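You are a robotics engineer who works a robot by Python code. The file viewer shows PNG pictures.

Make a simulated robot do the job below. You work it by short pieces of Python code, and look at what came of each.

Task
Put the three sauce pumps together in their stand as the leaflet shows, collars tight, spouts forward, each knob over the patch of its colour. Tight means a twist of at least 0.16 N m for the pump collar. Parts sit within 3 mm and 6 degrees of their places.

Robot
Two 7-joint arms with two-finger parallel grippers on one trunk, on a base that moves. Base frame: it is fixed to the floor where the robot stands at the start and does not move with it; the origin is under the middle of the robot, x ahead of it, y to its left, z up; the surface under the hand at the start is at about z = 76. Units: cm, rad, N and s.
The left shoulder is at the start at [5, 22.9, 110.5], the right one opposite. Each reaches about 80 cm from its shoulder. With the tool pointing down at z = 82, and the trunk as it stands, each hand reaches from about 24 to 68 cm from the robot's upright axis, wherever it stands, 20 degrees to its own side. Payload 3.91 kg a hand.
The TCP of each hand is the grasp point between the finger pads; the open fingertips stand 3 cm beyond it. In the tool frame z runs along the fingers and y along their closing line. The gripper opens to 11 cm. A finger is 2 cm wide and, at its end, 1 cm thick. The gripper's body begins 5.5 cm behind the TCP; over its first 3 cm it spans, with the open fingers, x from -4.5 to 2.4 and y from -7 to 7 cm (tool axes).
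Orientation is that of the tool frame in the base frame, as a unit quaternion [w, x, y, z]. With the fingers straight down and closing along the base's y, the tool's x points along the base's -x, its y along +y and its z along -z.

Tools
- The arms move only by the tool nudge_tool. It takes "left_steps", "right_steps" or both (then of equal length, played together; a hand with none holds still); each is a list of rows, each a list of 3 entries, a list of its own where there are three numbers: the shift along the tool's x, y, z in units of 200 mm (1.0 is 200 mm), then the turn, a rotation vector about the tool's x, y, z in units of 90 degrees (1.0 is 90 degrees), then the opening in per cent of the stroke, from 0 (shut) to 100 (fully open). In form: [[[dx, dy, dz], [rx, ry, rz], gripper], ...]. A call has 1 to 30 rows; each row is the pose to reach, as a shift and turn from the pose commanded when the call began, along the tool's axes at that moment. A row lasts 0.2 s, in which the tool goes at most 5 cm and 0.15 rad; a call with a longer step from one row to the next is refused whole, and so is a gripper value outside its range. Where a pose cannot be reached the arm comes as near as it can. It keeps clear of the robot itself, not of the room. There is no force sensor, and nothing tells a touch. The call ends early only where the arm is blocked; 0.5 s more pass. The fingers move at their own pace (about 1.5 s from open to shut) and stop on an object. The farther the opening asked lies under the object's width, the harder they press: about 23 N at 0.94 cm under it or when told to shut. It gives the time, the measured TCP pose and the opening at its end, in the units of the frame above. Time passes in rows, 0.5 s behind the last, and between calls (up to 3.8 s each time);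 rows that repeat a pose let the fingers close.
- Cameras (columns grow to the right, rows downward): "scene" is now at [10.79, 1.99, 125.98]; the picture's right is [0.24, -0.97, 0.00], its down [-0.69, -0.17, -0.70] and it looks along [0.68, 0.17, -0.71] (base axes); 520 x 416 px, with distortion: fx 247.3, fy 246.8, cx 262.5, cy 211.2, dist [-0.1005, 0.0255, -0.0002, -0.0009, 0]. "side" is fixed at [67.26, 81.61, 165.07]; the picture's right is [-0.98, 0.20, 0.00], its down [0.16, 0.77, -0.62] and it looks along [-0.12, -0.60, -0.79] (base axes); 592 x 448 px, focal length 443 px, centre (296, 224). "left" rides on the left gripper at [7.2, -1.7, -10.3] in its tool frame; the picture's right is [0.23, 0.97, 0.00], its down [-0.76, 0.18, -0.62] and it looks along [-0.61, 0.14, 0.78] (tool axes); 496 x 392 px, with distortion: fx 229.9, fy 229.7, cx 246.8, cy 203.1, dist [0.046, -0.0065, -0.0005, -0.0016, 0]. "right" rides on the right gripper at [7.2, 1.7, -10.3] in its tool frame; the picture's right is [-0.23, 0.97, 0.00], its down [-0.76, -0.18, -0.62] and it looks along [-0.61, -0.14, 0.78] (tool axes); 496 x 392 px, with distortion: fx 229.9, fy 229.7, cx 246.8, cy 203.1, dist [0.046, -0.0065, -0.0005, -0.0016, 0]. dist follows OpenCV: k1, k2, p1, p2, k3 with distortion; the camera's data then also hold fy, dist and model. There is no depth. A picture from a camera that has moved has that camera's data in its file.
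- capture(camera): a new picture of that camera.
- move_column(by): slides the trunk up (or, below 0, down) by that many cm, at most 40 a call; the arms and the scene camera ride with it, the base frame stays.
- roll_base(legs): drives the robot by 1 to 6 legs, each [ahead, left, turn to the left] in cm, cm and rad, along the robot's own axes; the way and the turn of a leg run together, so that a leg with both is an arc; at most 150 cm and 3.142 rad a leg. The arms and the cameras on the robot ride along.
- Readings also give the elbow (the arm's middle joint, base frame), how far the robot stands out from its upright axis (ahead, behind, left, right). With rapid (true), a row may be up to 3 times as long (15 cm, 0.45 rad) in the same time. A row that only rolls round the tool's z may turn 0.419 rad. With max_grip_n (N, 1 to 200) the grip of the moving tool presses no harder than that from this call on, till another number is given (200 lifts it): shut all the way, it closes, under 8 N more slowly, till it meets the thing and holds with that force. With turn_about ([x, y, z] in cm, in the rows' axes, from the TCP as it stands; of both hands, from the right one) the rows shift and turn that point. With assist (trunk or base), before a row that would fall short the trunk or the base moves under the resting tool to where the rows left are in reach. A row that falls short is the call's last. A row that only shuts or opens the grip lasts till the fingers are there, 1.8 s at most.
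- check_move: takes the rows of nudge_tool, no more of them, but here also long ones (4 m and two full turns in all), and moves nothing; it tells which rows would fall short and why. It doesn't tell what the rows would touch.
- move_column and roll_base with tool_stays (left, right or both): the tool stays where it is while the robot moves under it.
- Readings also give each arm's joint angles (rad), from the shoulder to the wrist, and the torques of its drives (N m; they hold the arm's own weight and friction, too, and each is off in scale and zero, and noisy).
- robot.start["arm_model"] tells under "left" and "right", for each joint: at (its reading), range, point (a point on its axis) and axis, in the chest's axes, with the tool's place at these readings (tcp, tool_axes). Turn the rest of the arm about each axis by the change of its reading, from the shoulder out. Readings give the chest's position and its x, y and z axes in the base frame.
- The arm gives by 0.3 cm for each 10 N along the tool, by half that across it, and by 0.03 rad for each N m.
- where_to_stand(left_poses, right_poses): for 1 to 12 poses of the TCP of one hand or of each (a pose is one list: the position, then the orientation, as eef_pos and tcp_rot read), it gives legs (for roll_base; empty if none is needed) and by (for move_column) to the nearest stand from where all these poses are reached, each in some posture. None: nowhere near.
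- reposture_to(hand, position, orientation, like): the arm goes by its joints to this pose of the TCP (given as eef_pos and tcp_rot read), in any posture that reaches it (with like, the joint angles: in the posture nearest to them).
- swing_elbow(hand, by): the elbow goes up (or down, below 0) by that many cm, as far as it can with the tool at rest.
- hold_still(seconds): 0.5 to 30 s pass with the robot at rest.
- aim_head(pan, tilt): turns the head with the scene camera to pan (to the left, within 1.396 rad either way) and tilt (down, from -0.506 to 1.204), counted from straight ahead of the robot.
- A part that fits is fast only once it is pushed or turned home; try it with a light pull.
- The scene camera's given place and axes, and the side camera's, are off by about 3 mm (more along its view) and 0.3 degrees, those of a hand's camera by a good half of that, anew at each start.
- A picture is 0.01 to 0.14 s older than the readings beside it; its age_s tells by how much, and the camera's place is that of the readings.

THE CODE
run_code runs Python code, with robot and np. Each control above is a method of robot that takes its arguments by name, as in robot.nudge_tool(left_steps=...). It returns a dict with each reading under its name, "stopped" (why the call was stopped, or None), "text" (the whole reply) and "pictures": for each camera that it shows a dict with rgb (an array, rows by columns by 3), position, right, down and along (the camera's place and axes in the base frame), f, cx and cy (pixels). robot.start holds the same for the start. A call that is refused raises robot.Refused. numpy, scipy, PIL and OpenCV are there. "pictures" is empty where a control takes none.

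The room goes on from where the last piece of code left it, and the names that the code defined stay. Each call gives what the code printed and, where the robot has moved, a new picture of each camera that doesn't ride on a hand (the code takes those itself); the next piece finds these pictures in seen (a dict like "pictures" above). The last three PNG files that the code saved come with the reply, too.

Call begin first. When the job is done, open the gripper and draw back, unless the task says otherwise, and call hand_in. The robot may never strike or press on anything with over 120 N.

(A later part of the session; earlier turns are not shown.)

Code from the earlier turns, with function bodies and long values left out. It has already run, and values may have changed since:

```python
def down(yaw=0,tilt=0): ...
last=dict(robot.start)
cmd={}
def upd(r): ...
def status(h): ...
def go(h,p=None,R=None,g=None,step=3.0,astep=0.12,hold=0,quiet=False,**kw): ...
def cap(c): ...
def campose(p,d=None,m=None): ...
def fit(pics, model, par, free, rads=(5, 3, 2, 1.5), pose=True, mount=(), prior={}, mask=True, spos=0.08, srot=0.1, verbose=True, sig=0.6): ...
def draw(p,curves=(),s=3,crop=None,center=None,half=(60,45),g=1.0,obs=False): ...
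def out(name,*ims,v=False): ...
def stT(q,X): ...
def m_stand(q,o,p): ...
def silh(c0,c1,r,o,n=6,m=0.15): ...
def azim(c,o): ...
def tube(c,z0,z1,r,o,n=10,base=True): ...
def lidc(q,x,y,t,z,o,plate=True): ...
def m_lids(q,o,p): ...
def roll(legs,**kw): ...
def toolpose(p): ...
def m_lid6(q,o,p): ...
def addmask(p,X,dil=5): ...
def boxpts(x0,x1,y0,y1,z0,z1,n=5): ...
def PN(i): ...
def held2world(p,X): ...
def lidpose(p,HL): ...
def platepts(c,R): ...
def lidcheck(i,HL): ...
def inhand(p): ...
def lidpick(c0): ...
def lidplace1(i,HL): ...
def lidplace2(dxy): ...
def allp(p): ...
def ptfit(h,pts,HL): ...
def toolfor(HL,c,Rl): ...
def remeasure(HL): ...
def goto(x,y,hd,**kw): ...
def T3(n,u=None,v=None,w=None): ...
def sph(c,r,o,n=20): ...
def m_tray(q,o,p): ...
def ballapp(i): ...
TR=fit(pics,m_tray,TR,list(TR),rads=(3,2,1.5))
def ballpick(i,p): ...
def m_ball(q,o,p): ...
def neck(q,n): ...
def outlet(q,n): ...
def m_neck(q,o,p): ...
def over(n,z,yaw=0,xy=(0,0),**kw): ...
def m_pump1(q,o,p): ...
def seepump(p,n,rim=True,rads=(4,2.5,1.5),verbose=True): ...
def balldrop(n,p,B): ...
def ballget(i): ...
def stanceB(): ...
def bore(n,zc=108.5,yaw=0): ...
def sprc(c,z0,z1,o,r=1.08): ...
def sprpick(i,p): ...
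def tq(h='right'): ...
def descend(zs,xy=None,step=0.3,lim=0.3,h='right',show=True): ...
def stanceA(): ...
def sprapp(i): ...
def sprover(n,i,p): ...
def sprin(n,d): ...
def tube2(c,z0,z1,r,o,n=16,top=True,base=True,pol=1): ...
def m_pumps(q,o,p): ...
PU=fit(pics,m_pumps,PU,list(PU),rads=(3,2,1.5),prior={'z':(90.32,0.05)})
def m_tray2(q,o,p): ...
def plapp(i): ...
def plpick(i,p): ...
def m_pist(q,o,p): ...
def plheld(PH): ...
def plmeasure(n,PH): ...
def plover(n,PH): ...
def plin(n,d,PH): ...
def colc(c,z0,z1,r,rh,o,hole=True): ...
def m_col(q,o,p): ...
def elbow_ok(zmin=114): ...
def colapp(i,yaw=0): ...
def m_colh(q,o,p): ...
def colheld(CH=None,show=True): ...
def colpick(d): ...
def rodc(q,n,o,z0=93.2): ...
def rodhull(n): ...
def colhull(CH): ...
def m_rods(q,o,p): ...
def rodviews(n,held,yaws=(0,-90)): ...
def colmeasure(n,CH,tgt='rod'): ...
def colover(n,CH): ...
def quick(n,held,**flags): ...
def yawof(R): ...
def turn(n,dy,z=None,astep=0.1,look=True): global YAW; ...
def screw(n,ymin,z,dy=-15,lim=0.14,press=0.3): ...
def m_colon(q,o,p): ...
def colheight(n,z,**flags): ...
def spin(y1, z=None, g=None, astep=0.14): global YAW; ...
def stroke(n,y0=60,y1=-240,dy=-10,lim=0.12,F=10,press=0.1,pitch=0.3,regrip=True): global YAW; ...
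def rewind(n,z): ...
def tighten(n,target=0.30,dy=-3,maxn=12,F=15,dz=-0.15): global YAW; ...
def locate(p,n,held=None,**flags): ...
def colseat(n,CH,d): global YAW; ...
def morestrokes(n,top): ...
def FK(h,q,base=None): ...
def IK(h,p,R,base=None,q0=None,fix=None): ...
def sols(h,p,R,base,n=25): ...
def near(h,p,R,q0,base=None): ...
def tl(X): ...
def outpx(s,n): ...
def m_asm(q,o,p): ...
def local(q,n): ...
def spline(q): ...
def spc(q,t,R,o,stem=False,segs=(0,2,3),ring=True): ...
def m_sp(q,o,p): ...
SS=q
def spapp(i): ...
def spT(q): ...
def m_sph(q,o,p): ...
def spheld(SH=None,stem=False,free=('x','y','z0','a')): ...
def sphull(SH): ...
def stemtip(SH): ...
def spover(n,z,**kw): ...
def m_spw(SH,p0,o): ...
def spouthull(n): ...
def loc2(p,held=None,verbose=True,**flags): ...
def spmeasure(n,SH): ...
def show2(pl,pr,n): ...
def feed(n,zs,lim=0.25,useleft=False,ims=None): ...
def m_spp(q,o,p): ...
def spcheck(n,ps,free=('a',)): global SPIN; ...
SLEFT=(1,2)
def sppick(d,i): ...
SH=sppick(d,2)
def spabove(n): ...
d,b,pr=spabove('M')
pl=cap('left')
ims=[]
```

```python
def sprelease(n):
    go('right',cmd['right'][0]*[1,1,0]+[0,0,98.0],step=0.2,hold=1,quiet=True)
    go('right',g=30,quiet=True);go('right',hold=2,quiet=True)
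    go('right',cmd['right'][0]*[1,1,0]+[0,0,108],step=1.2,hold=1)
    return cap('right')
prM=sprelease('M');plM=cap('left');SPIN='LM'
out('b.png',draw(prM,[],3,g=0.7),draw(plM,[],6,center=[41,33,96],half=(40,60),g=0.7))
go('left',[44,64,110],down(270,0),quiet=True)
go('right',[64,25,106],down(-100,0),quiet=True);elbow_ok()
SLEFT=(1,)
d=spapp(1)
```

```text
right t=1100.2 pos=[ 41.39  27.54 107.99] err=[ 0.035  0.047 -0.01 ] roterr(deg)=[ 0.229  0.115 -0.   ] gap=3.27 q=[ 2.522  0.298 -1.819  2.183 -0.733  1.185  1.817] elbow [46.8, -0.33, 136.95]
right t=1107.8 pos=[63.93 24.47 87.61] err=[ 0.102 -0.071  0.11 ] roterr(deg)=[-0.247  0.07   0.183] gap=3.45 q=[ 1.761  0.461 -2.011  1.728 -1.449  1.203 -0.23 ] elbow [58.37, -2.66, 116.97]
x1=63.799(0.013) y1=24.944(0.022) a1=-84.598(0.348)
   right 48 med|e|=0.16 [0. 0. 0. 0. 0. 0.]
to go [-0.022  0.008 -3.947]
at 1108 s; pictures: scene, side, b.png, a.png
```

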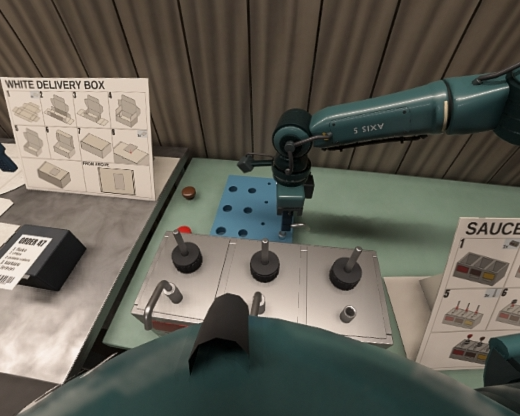

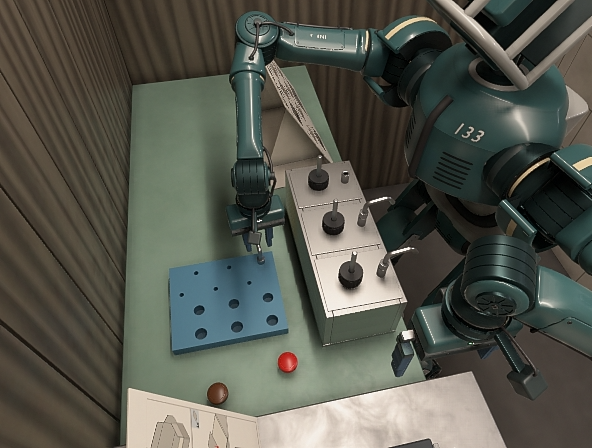

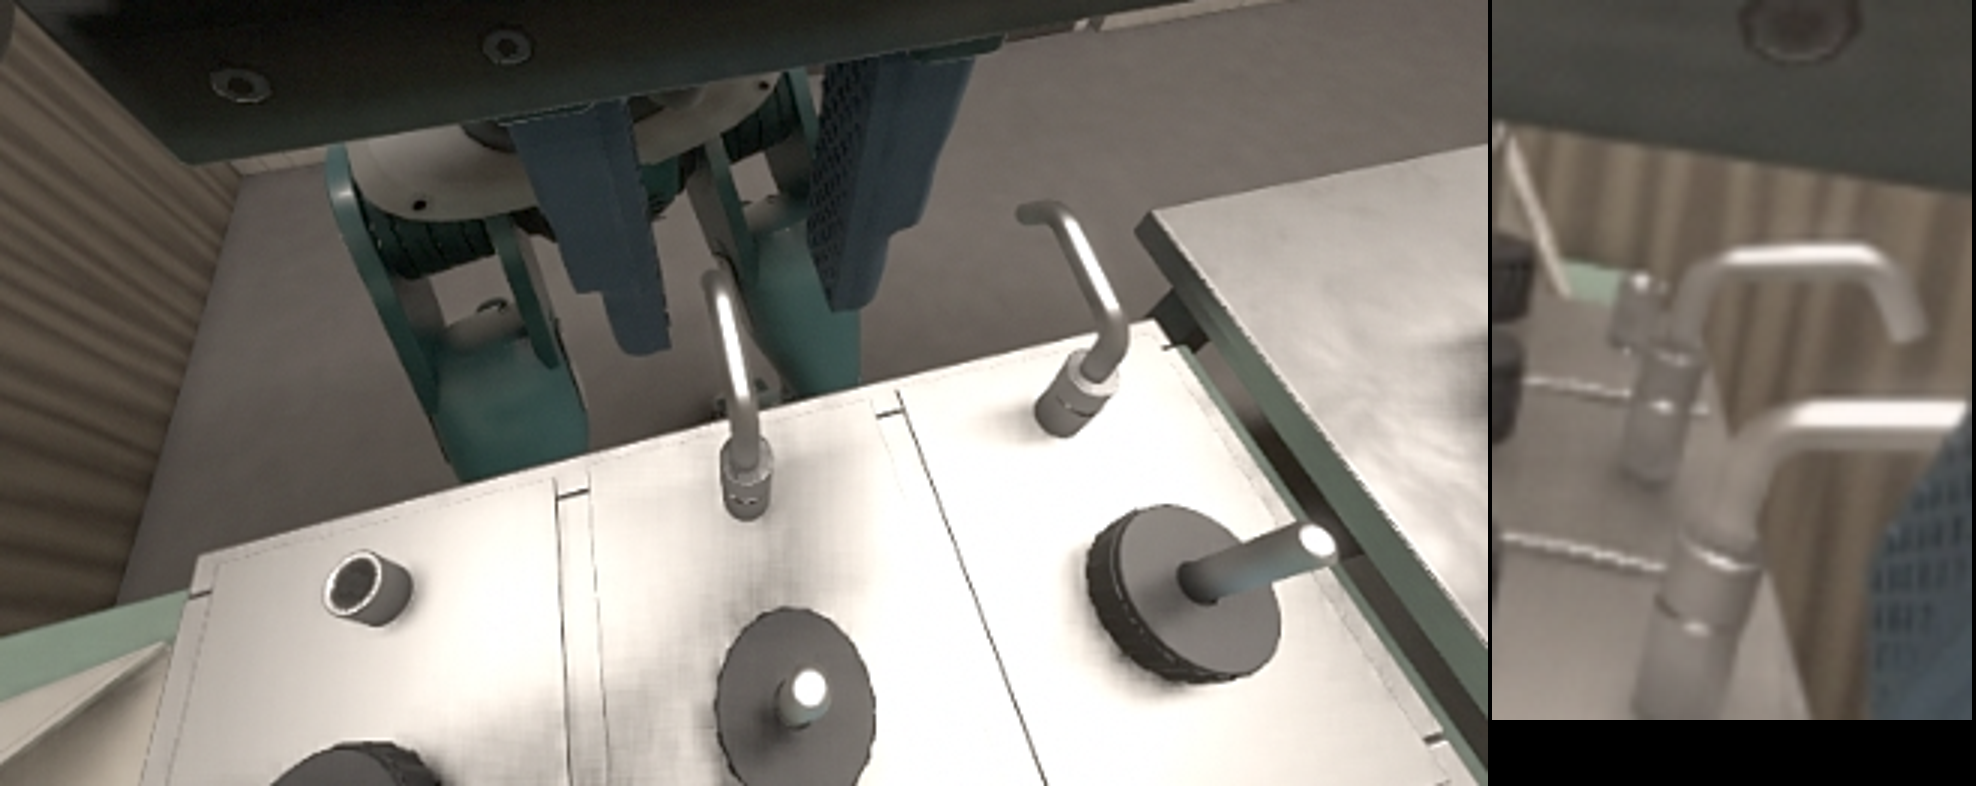

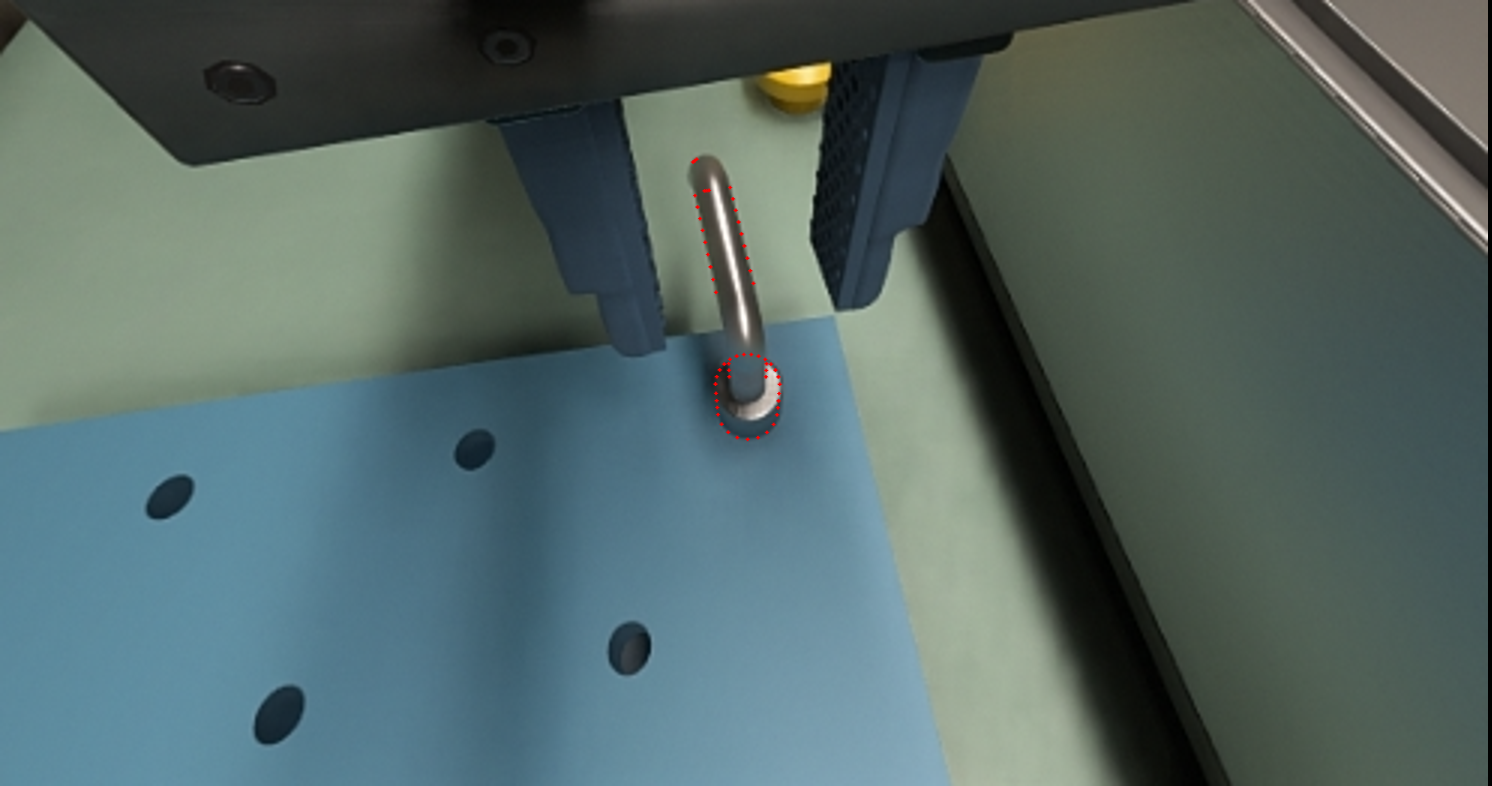

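```python
SH=sppick(d,1)
go('right',cmd['right'][0]*[1,1,0]+[0,0,110],quiet=True);elbow_ok(120)
print(last['right_elbow'],last['left_elbow'])
roll([[0,0,float(-last['robot x, y, heading'][2])]])
goto(17.8,17,0)
print(status('right'),last['right_elbow']);print(status('left'))
```

```text
right t=1110.0 pos=[63.82 24.54 83.67] err=[ 0.014 -0.009 -0.033] roterr(deg)=[-0.247  0.07   0.183] gap=3.45 q=[ 1.688  0.442 -2.042  1.696 -1.511  1.145 -0.22 ] elbow [58.63, -2.41, 114.89]

   right 50 med|e|=0.12 [ 0.003  0.126  0.043  0.011 -0.021 -0.057]
true tcp [63.83  24.55  83.872] z0 -5.250126338864405
x=-0.318(0.035) y=0.011(0.017) z0=-5.253(0.075) a=-0.247(0.353)
   right 33 med|e|=0.14 [0. 0. 0. 0. 0. 0.]
right t=1111.7 pos=[63.98 24.56 83.82] err=[0.174 0.011 0.117] roterr(deg)=[-0.247  0.07   0.183] gap=0.88 q=[ 1.689  0.442 -2.04   1.696 -1.51   1.147 -0.22 ] elbow [58.31, -2.11, 115.36]
right t=1115.0 pos=[63.87 24.55 91.76] err=[0.064 0.001 0.057] roterr(deg)=[-0.247  0.07   0.183] gap=0.88 q=[ 1.82   0.485 -1.948  1.751 -1.391  1.286 -0.241] elbow [57.74, -3.76, 118.86]
x=-0.400(0.037) y=0.017(0.016) z0=-5.238(0.079) a=0.369(0.416)
   right 24 med|e|=0.20 [0. 0. 0. 0. 0. 0.]
[54.48, -3.75, 126.57] [19.25, 77.78, 118.71]
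base [17.78, 23.74, -0.002] stopped None stands out [50.9, 29.5, 58.6, 41.8]
base [18.06, 17.16, 0.001] stopped None stands out [50.9, 29.5, 58.4, 42.0]
right t=1119.2 pos=[ 62.93   7.38 110.1 ] err=[0. 0. 0.] roterr(deg)=[0. 0. 0.] gap=0.88 q=[ 2.101  0.475 -1.761  1.604 -1.101  1.623 -0.34 ] [47.87, -18.22, 126.76]
left t=1119.2 pos=[ 52.36  50.17 110.09] err=[0. 0. 0.] roterr(deg)=[0. 0. 0.] gap=10.96 q=[ 2.225  1.293 -1.74   2.044 -1.19   1.895  2.143]
at 1119 s; pictures: scene, side, a.png, b.png
```

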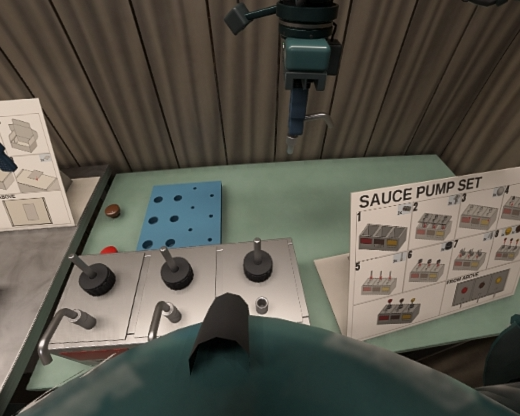

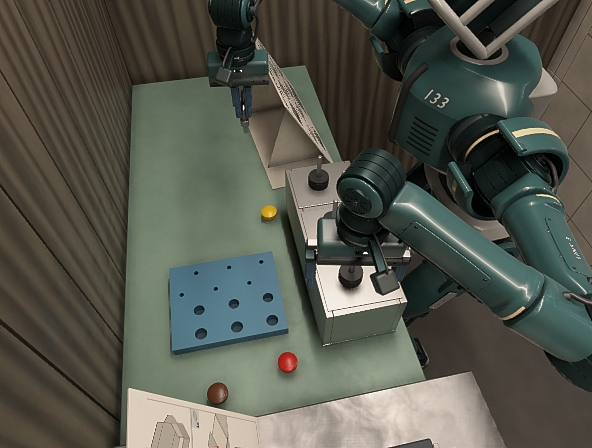

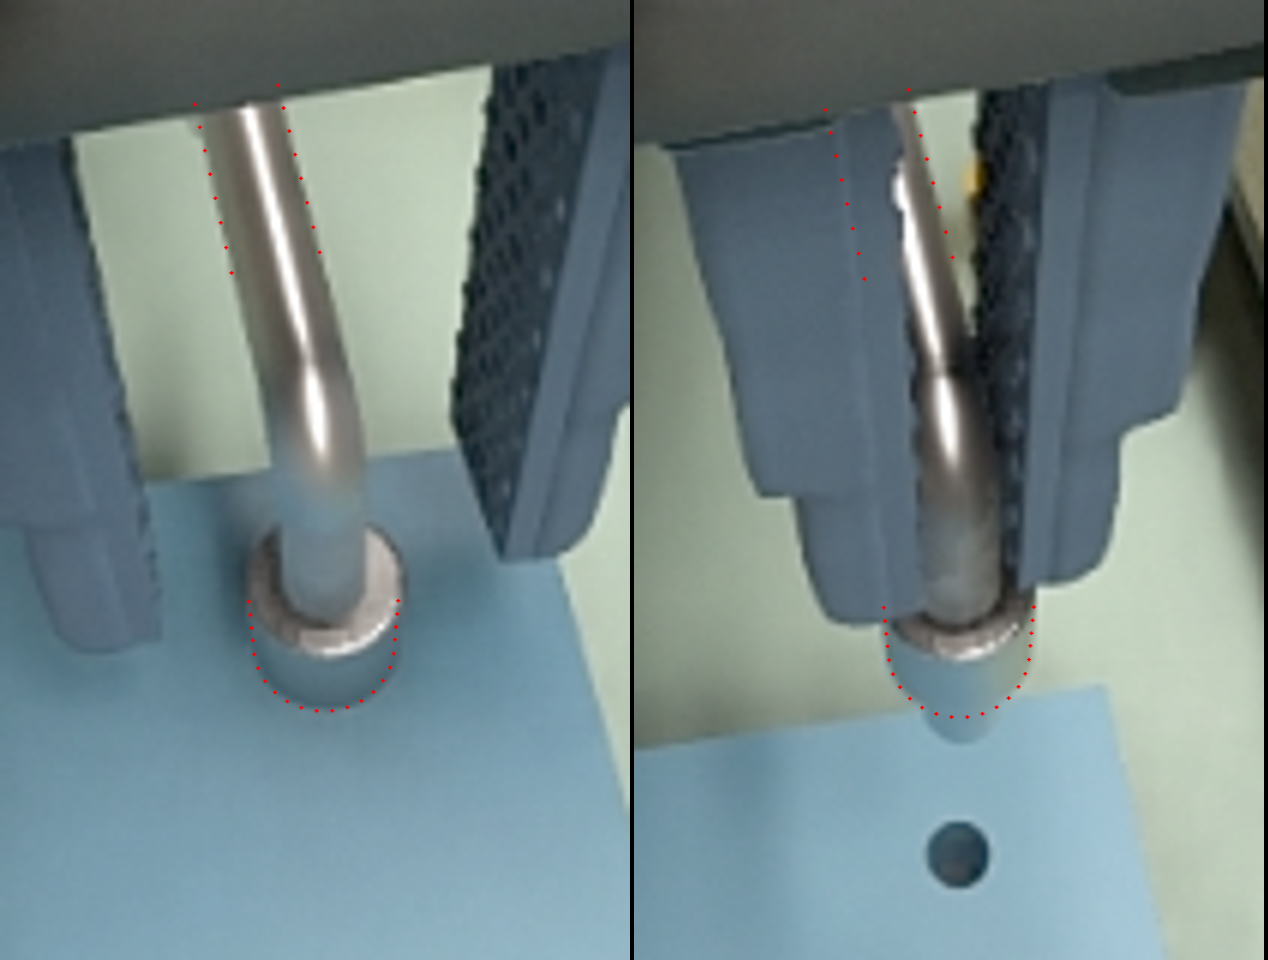

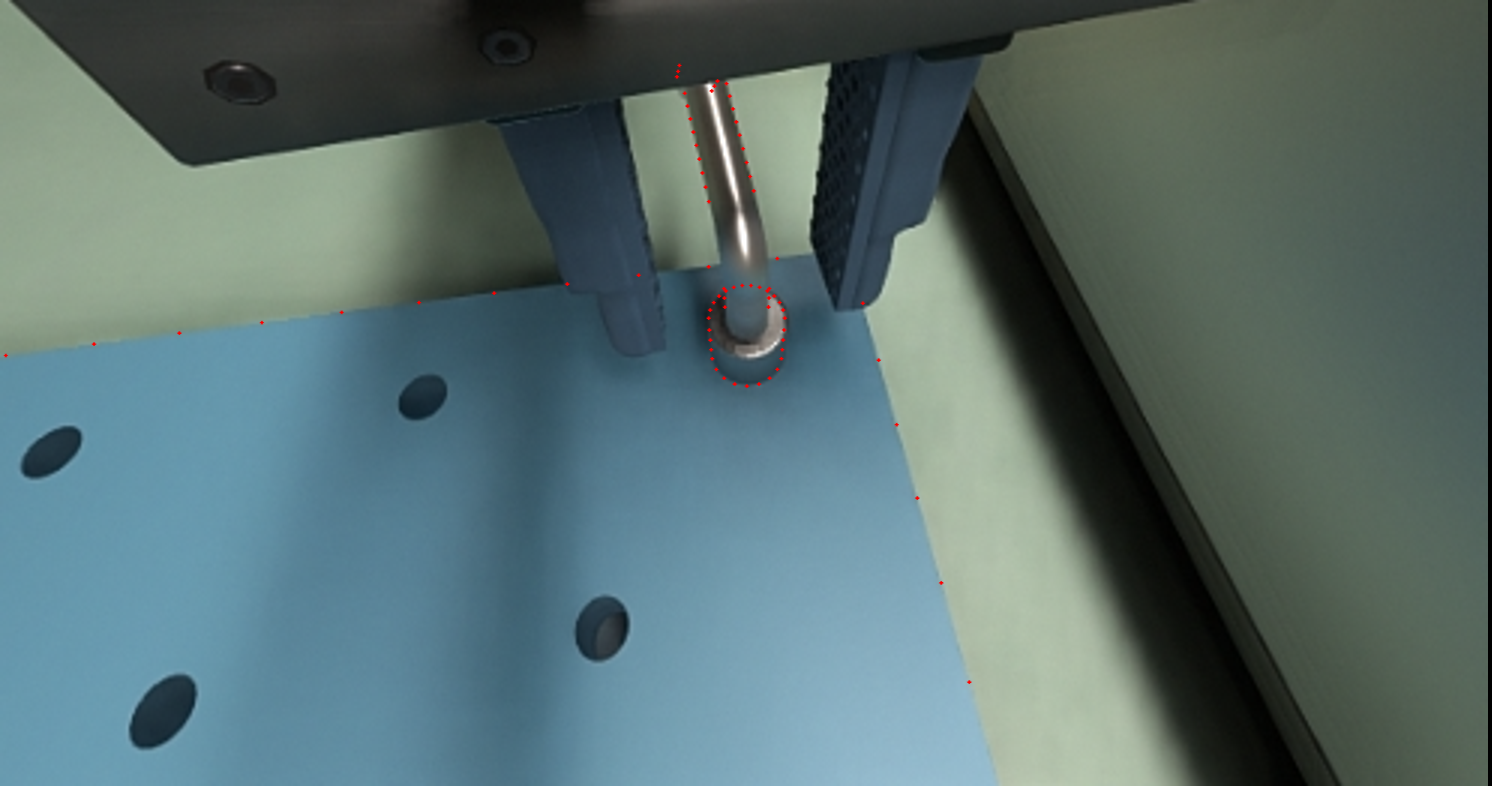

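```python
r=robot.aim_head(pan=-0.6,tilt=0.75);upd(r)
s=cap('scene');out('b.png',draw(s,[],8,center=[48,-22,88],half=(115,70),g=0.9))
r=robot.aim_head(pan=0.1,tilt=0.85);upd(r)
SH.update(x=-0.335,z0=-5.30)
go('right',[58,14,110],down(-150,0),quiet=True);elbow_ok(120)
spover('R',110,quiet=True);elbow_ok(120);spover('R',102.4,step=1.5,hold=1)
d,b,pr=spmeasure('R',SH);assert np.abs(d).max()<0.5
go('right',cmd['right'][0]+[*d,93.35-b[2]],step=0.5,hold=1)
d,b,pr=spmeasure('R',SH)
out('a.png',draw(pr,m_asm(PU,campose(pr)[0],pr),14,center=outlet(PU,'R'),half=(22,32),g=0.7),draw(pr,m_asm(PU,campose(pr)[0],pr),2.6,g=0.7))
```

```text
right t=1127.3 pos=[ 41.63  14.72 102.45] err=[0.02  0.181 0.05 ] roterr(deg)=[-0.229 -0.     0.115] gap=0.88 q=[ 2.445  0.253 -1.913  2.279 -0.888  1.04   1.681] elbow [43.34, -11.57, 135.59]
  located: n=131 med=0.27 d= [0.098 0.063 0.005 0.051 0.188 0.022] true-cmd [ 0.096 -0.031 -0.103] rot [-0.094  0.238  0.093]
tip [42.011 14.48  95.046] outlet [41.945 14.522 92.916] local [-0.016 -0.023] d [-0.082  0.019]
right t=1128.5 pos=[ 41.59  14.71 100.67] err=[ 0.062  0.152 -0.034] roterr(deg)=[-0.229 -0.115  0.115] gap=0.88 q=[ 2.428  0.223 -1.946  2.297 -0.935  0.99   1.712] elbow [43.54, -10.79, 135.32]
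  located: n=115 med=0.30 d= [ 0.09  -0.096 -0.029  0.039  0.177  0.128] true-cmd [ 0.122  0.017 -0.073] rot [-0.148  0.067  0.094]
tip [41.977 14.54  93.381] outlet [41.945 14.522 92.916] local [-0.02 -0.01] d [-0.052 -0.029]
at 1129 s; pictures: scene, side, b.png, a.png
```

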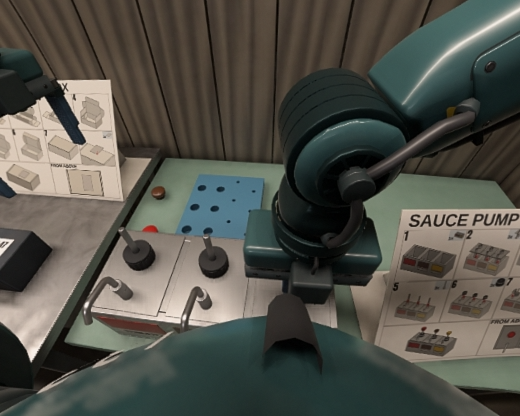

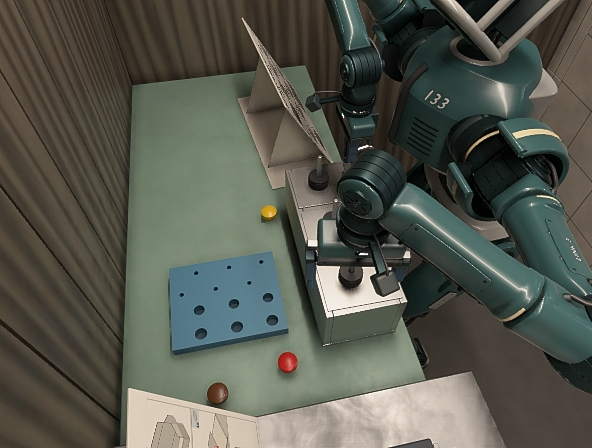

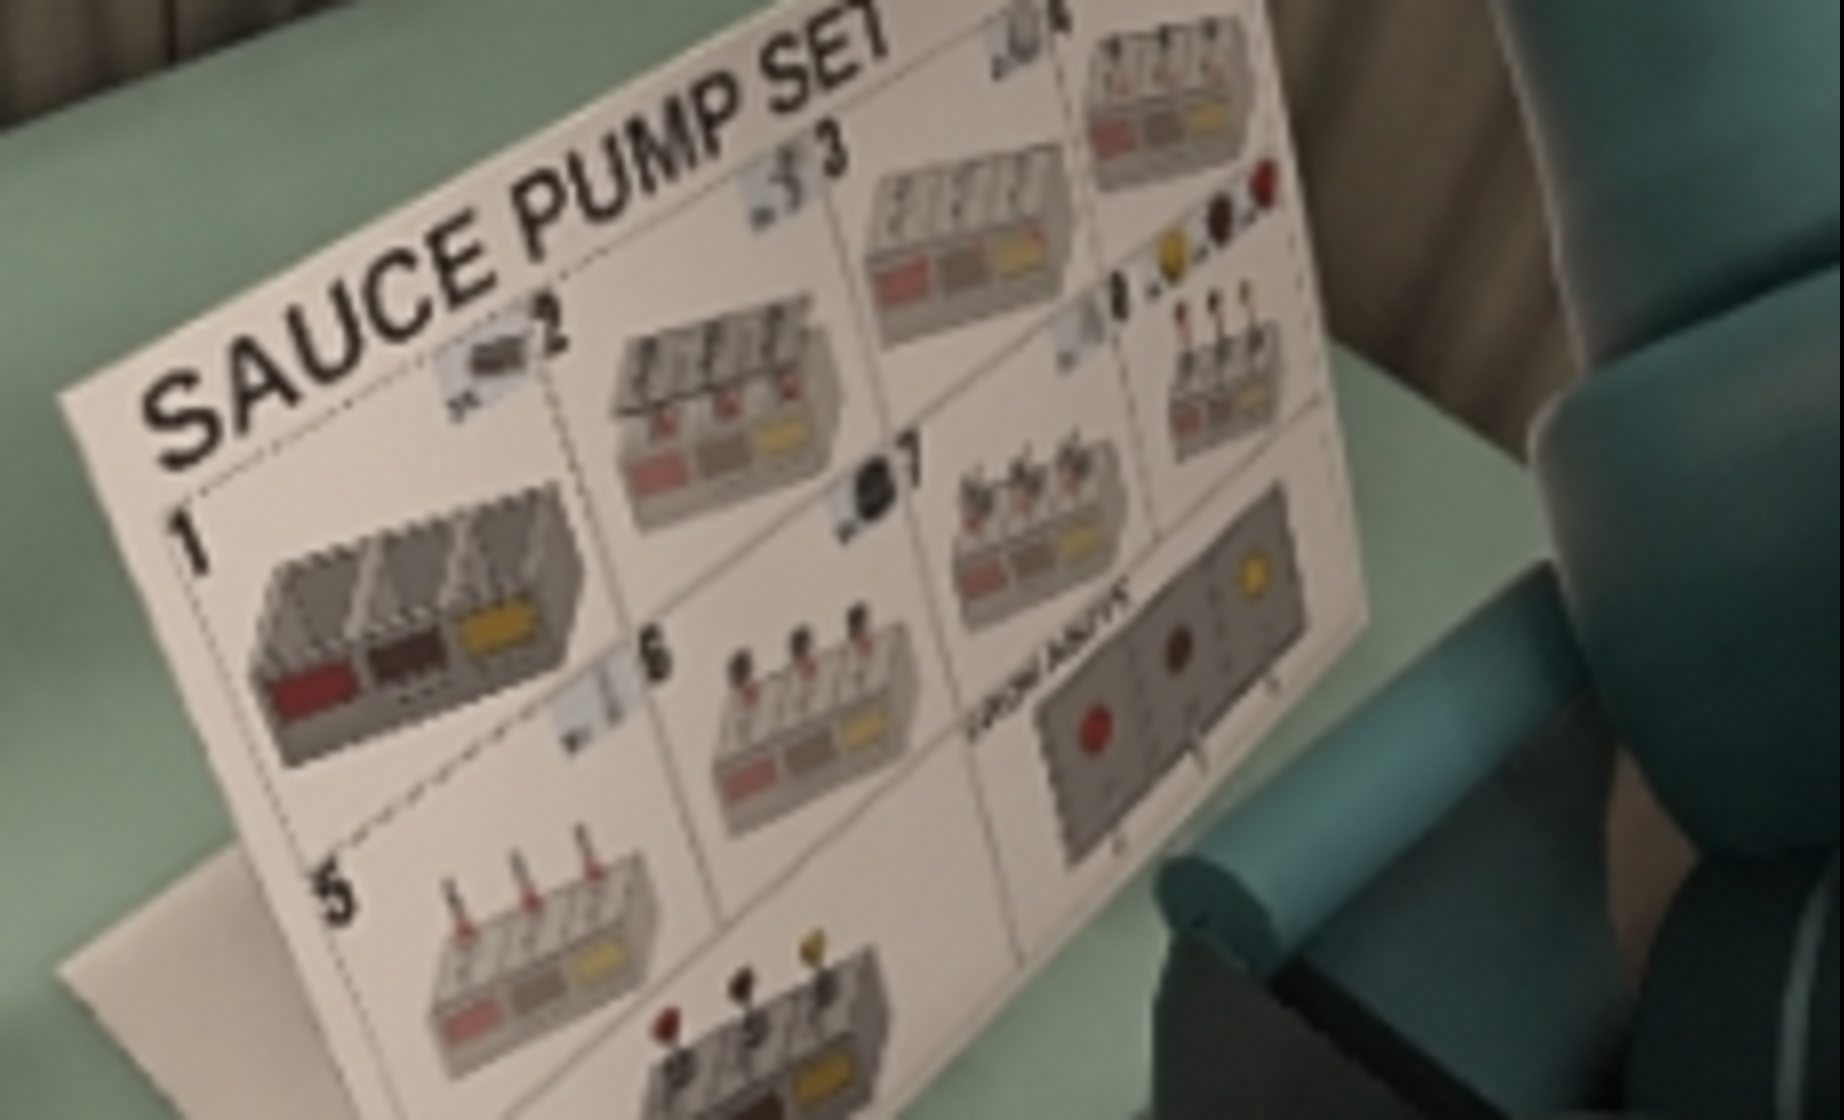

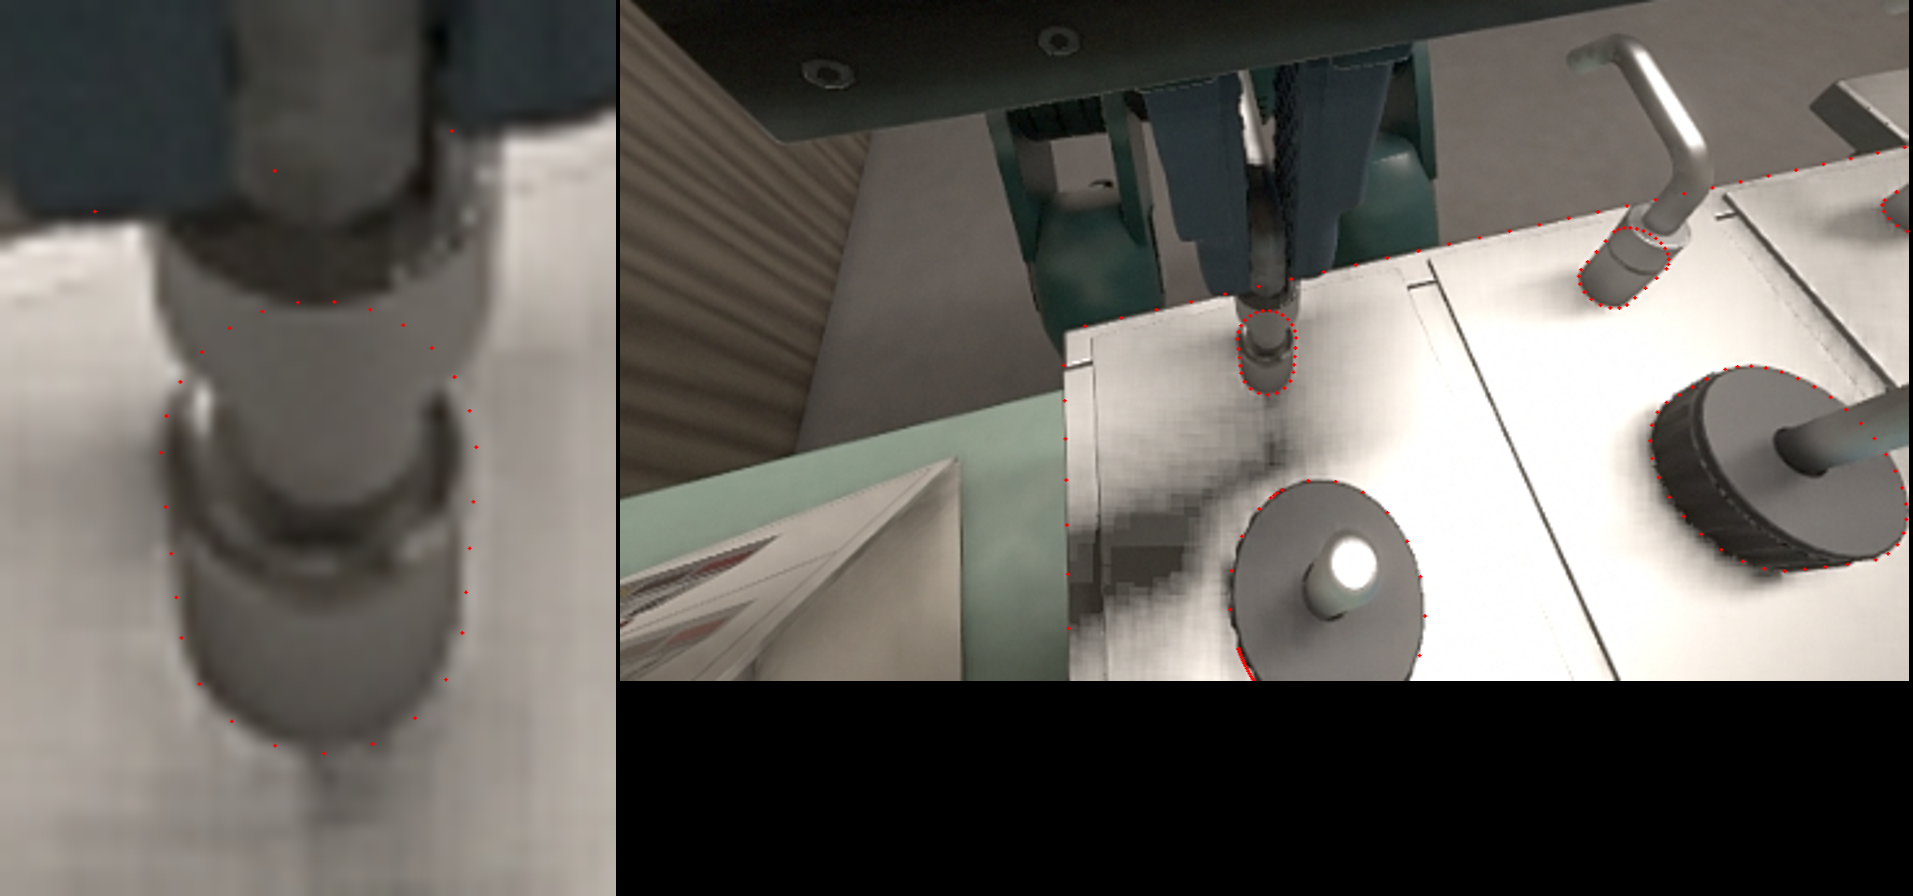

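```python
go('right',cmd['right'][0]+[d[0],-0.06,0],hold=1,quiet=True)
p=feed('R',[100.4,100.1,99.8,99.2,98.7,98.4,98.15,97.95,97.75],lim=0.36)
out('a.png',draw(p,[],3,g=0.7))
```

```text
100.40 true [ 41.57  14.51 100.38] dev [0. 0. 0.] meas [0.   0.19 0.03] dtq [-0.44 -0.03  0.18 -0.2   0.04  0.07  0.04] gap 0.88
100.10 true [ 41.56  14.54 100.03] dev [-0.01  0.03 -0.05] meas [ 0.    0.08 -0.11] dtq [-0.48 -0.04 -0.2   0.23 -0.1  -0.06  0.02] gap 0.88
99.80 true [41.54 14.53 99.75] dev [-0.03  0.03 -0.03] meas [-0.11  0.21 -0.09] dtq [-0.42  0.4  -0.32  0.45 -0.12 -0.09  0.03] gap 0.88
99.20 true [41.56 14.52 99.06] dev [-0.01  0.01 -0.12] meas [ 0.03  0.1  -0.18] dtq [0.2  0.34 0.34 0.18 0.09 0.05 0.  ] gap 0.88
98.70 true [41.58 14.53 98.73] dev [0.01 0.02 0.05] meas [-0.01  0.12  0.12] dtq [-0.66 -0.03 -0.27  0.58 -0.1  -0.09  0.05] gap 0.88
98.40 true [41.59 14.5  98.37] dev [ 0.02 -0.01 -0.01] meas [0.   0.05 0.05] dtq [-0.37  0.11 -0.18  0.51 -0.1  -0.08  0.02] gap 0.88
98.15 true [41.6  14.52 98.22] dev [0.03 0.01 0.08] meas [0.01 0.06 0.08] dtq [-1.09 -0.38 -0.81  0.48 -0.18 -0.19  0.04] gap 0.88
97.95 true [41.59 14.52 98.22] dev [0.03 0.01 0.29] meas [0.   0.07 0.27] dtq [-2.03 -0.84 -1.35  1.12 -0.02 -0.18 -0.04] gap 0.88
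97.75 true [41.59 14.54 98.18] dev [0.02 0.03 0.45] meas [0.   0.08 0.47] dtq [-2.92 -1.56 -2.22  1.65 -0.08 -0.33 -0.04] gap 0.88
resistance
at 1136 s; pictures: scene, side, a.png
```

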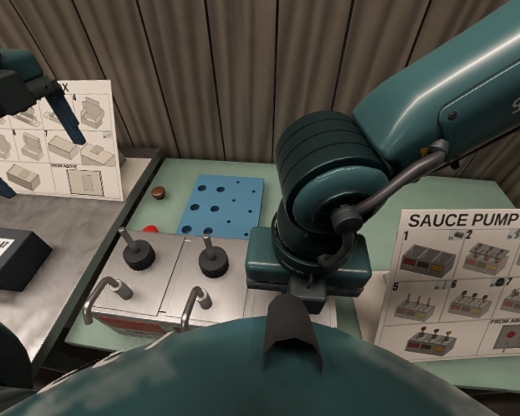

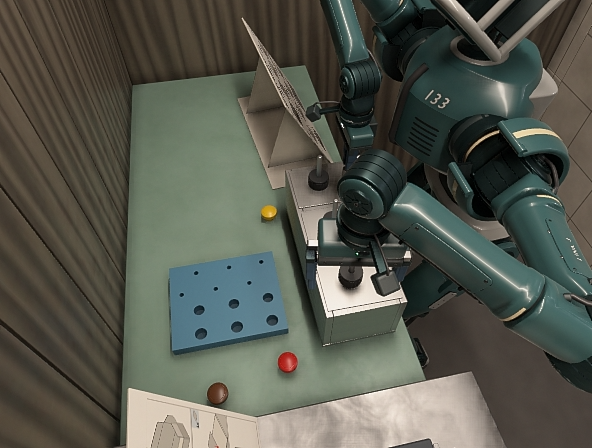

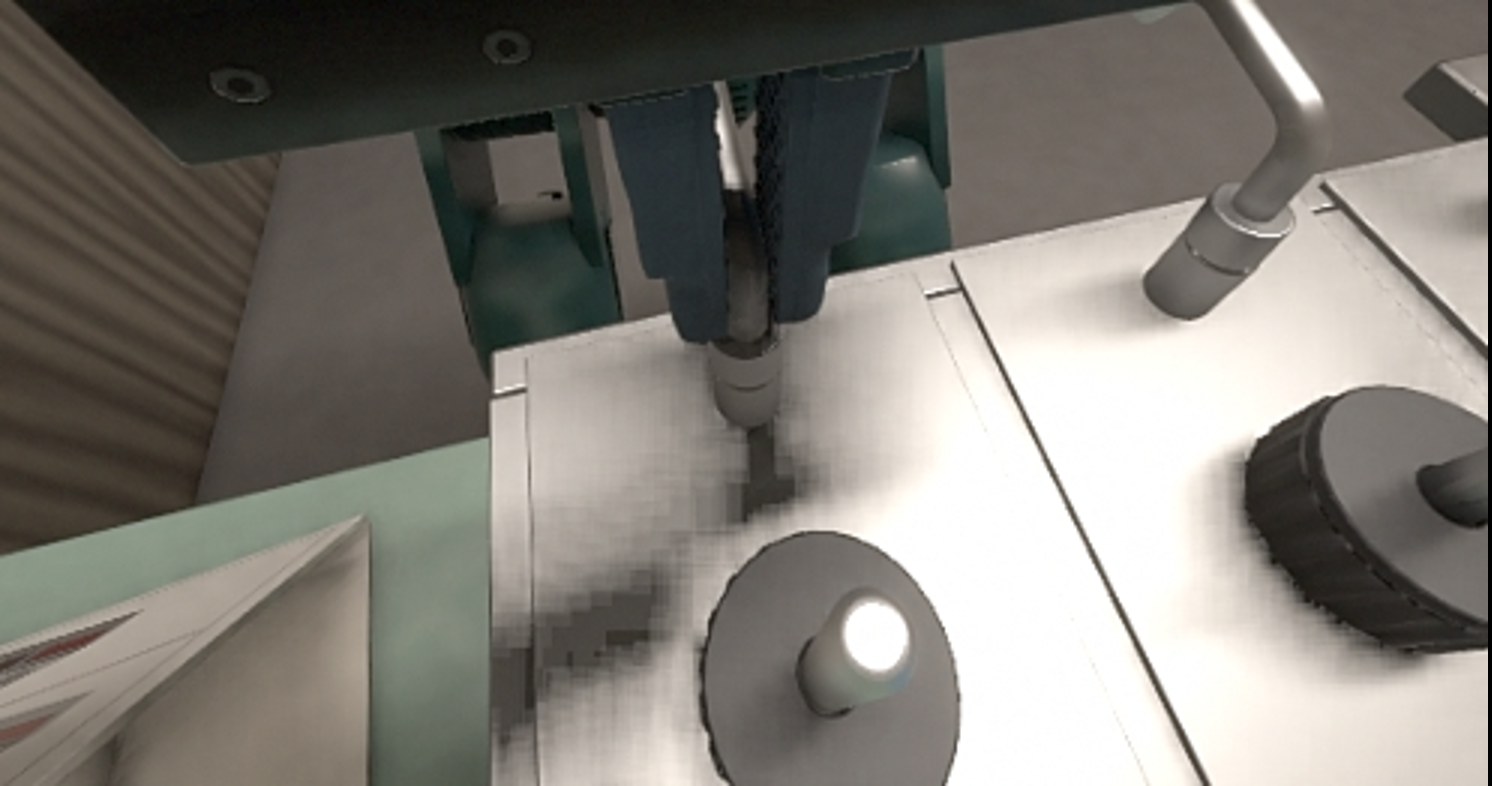

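```python
go('right',cmd['right'][0]*[1,1,0]+[0,0,98.12],step=0.2,hold=1,quiet=True)
go('right',g=30,quiet=True);go('right',hold=2,quiet=True)
go('right',cmd['right'][0]*[1,1,0]+[0,0,108],step=1.2,hold=1)
prR=cap('right');SPIN='LMR'
KY=[]
go('right',[63,13,108],down(-180,0),g=80,quiet=True);elbow_ok(118)
for c,yaw,tl in[((63,12,96),-180,0),((66,13,90),-150,20),((66,17,92),-110,10),((66,9.7,85),-180,35)]:
    go('right',c,down(yaw,tl),step=2,hold=1);elbow_ok(116);KY.append(cap('right'))
out('a.png',*[draw(p,[],10,center=[59.4,9.7,77.5],half=(45,40),g=0.8) for p in KY[:2]])
out('b.png',*[draw(p,[],10,center=[59.4,9.7,77.5],half=(45,40),g=0.8) for p in KY[2:]])
out('c.png',draw(prR,[],2.4,g=0.8),draw(KY[0],[],2.4,g=0.8),v=True)
```

```text
right t=1140.1 pos=[ 41.57  14.6  107.97] err=[ 0.094  0.102 -0.03 ] roterr(deg)=[-0.229  0.229 -0.   ] gap=3.3 q=[ 2.494  0.326 -1.799  2.199 -0.756  1.215  1.611] elbow [41.76, -14.02, 136.58]
right t=1144.1 pos=[63.11 11.94 95.86] err=[ 0.11 -0.06 -0.14] roterr(deg)=[-0.229 -0.115  0.115] gap=8.76 q=[ 2.07   0.276 -2.129  1.669 -1.094  1.164  1.154] elbow [49.87, -12.56, 126.05]
right t=1146.0 pos=[66.09 13.   89.94] err=[ 0.09  0.   -0.06] roterr(deg)=[-0.229  0.326 -0.086] gap=8.76 q=[ 1.761  0.051 -2.087  1.121 -1.012  1.543  0.394] elbow [53.38, -5.74, 117.31]
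right t=1147.6 pos=[66.03 17.11 91.97] err=[ 0.03  0.11 -0.03] roterr(deg)=[-0.163 -0.157  0.143] gap=8.76 q=[ 1.82   0.028 -2.016  1.279 -1.206  1.417 -0.087] elbow [53.13, -4.96, 119.77]
right t=1150.3 pos=[65.98  9.72 84.94] err=[-0.02  0.02 -0.06] roterr(deg)=[-0.178  0.022 -0.184] gap=8.76 q=[ 1.55   0.077 -2.089  0.824 -0.841  1.674  0.634] elbow [53.89, -6.3, 110.94]
swung [53.89, -6.3, 110.94] -> [53.89, -6.3, 110.94]
at 1151 s; pictures: scene, side, a.png, b.png, c.png
```

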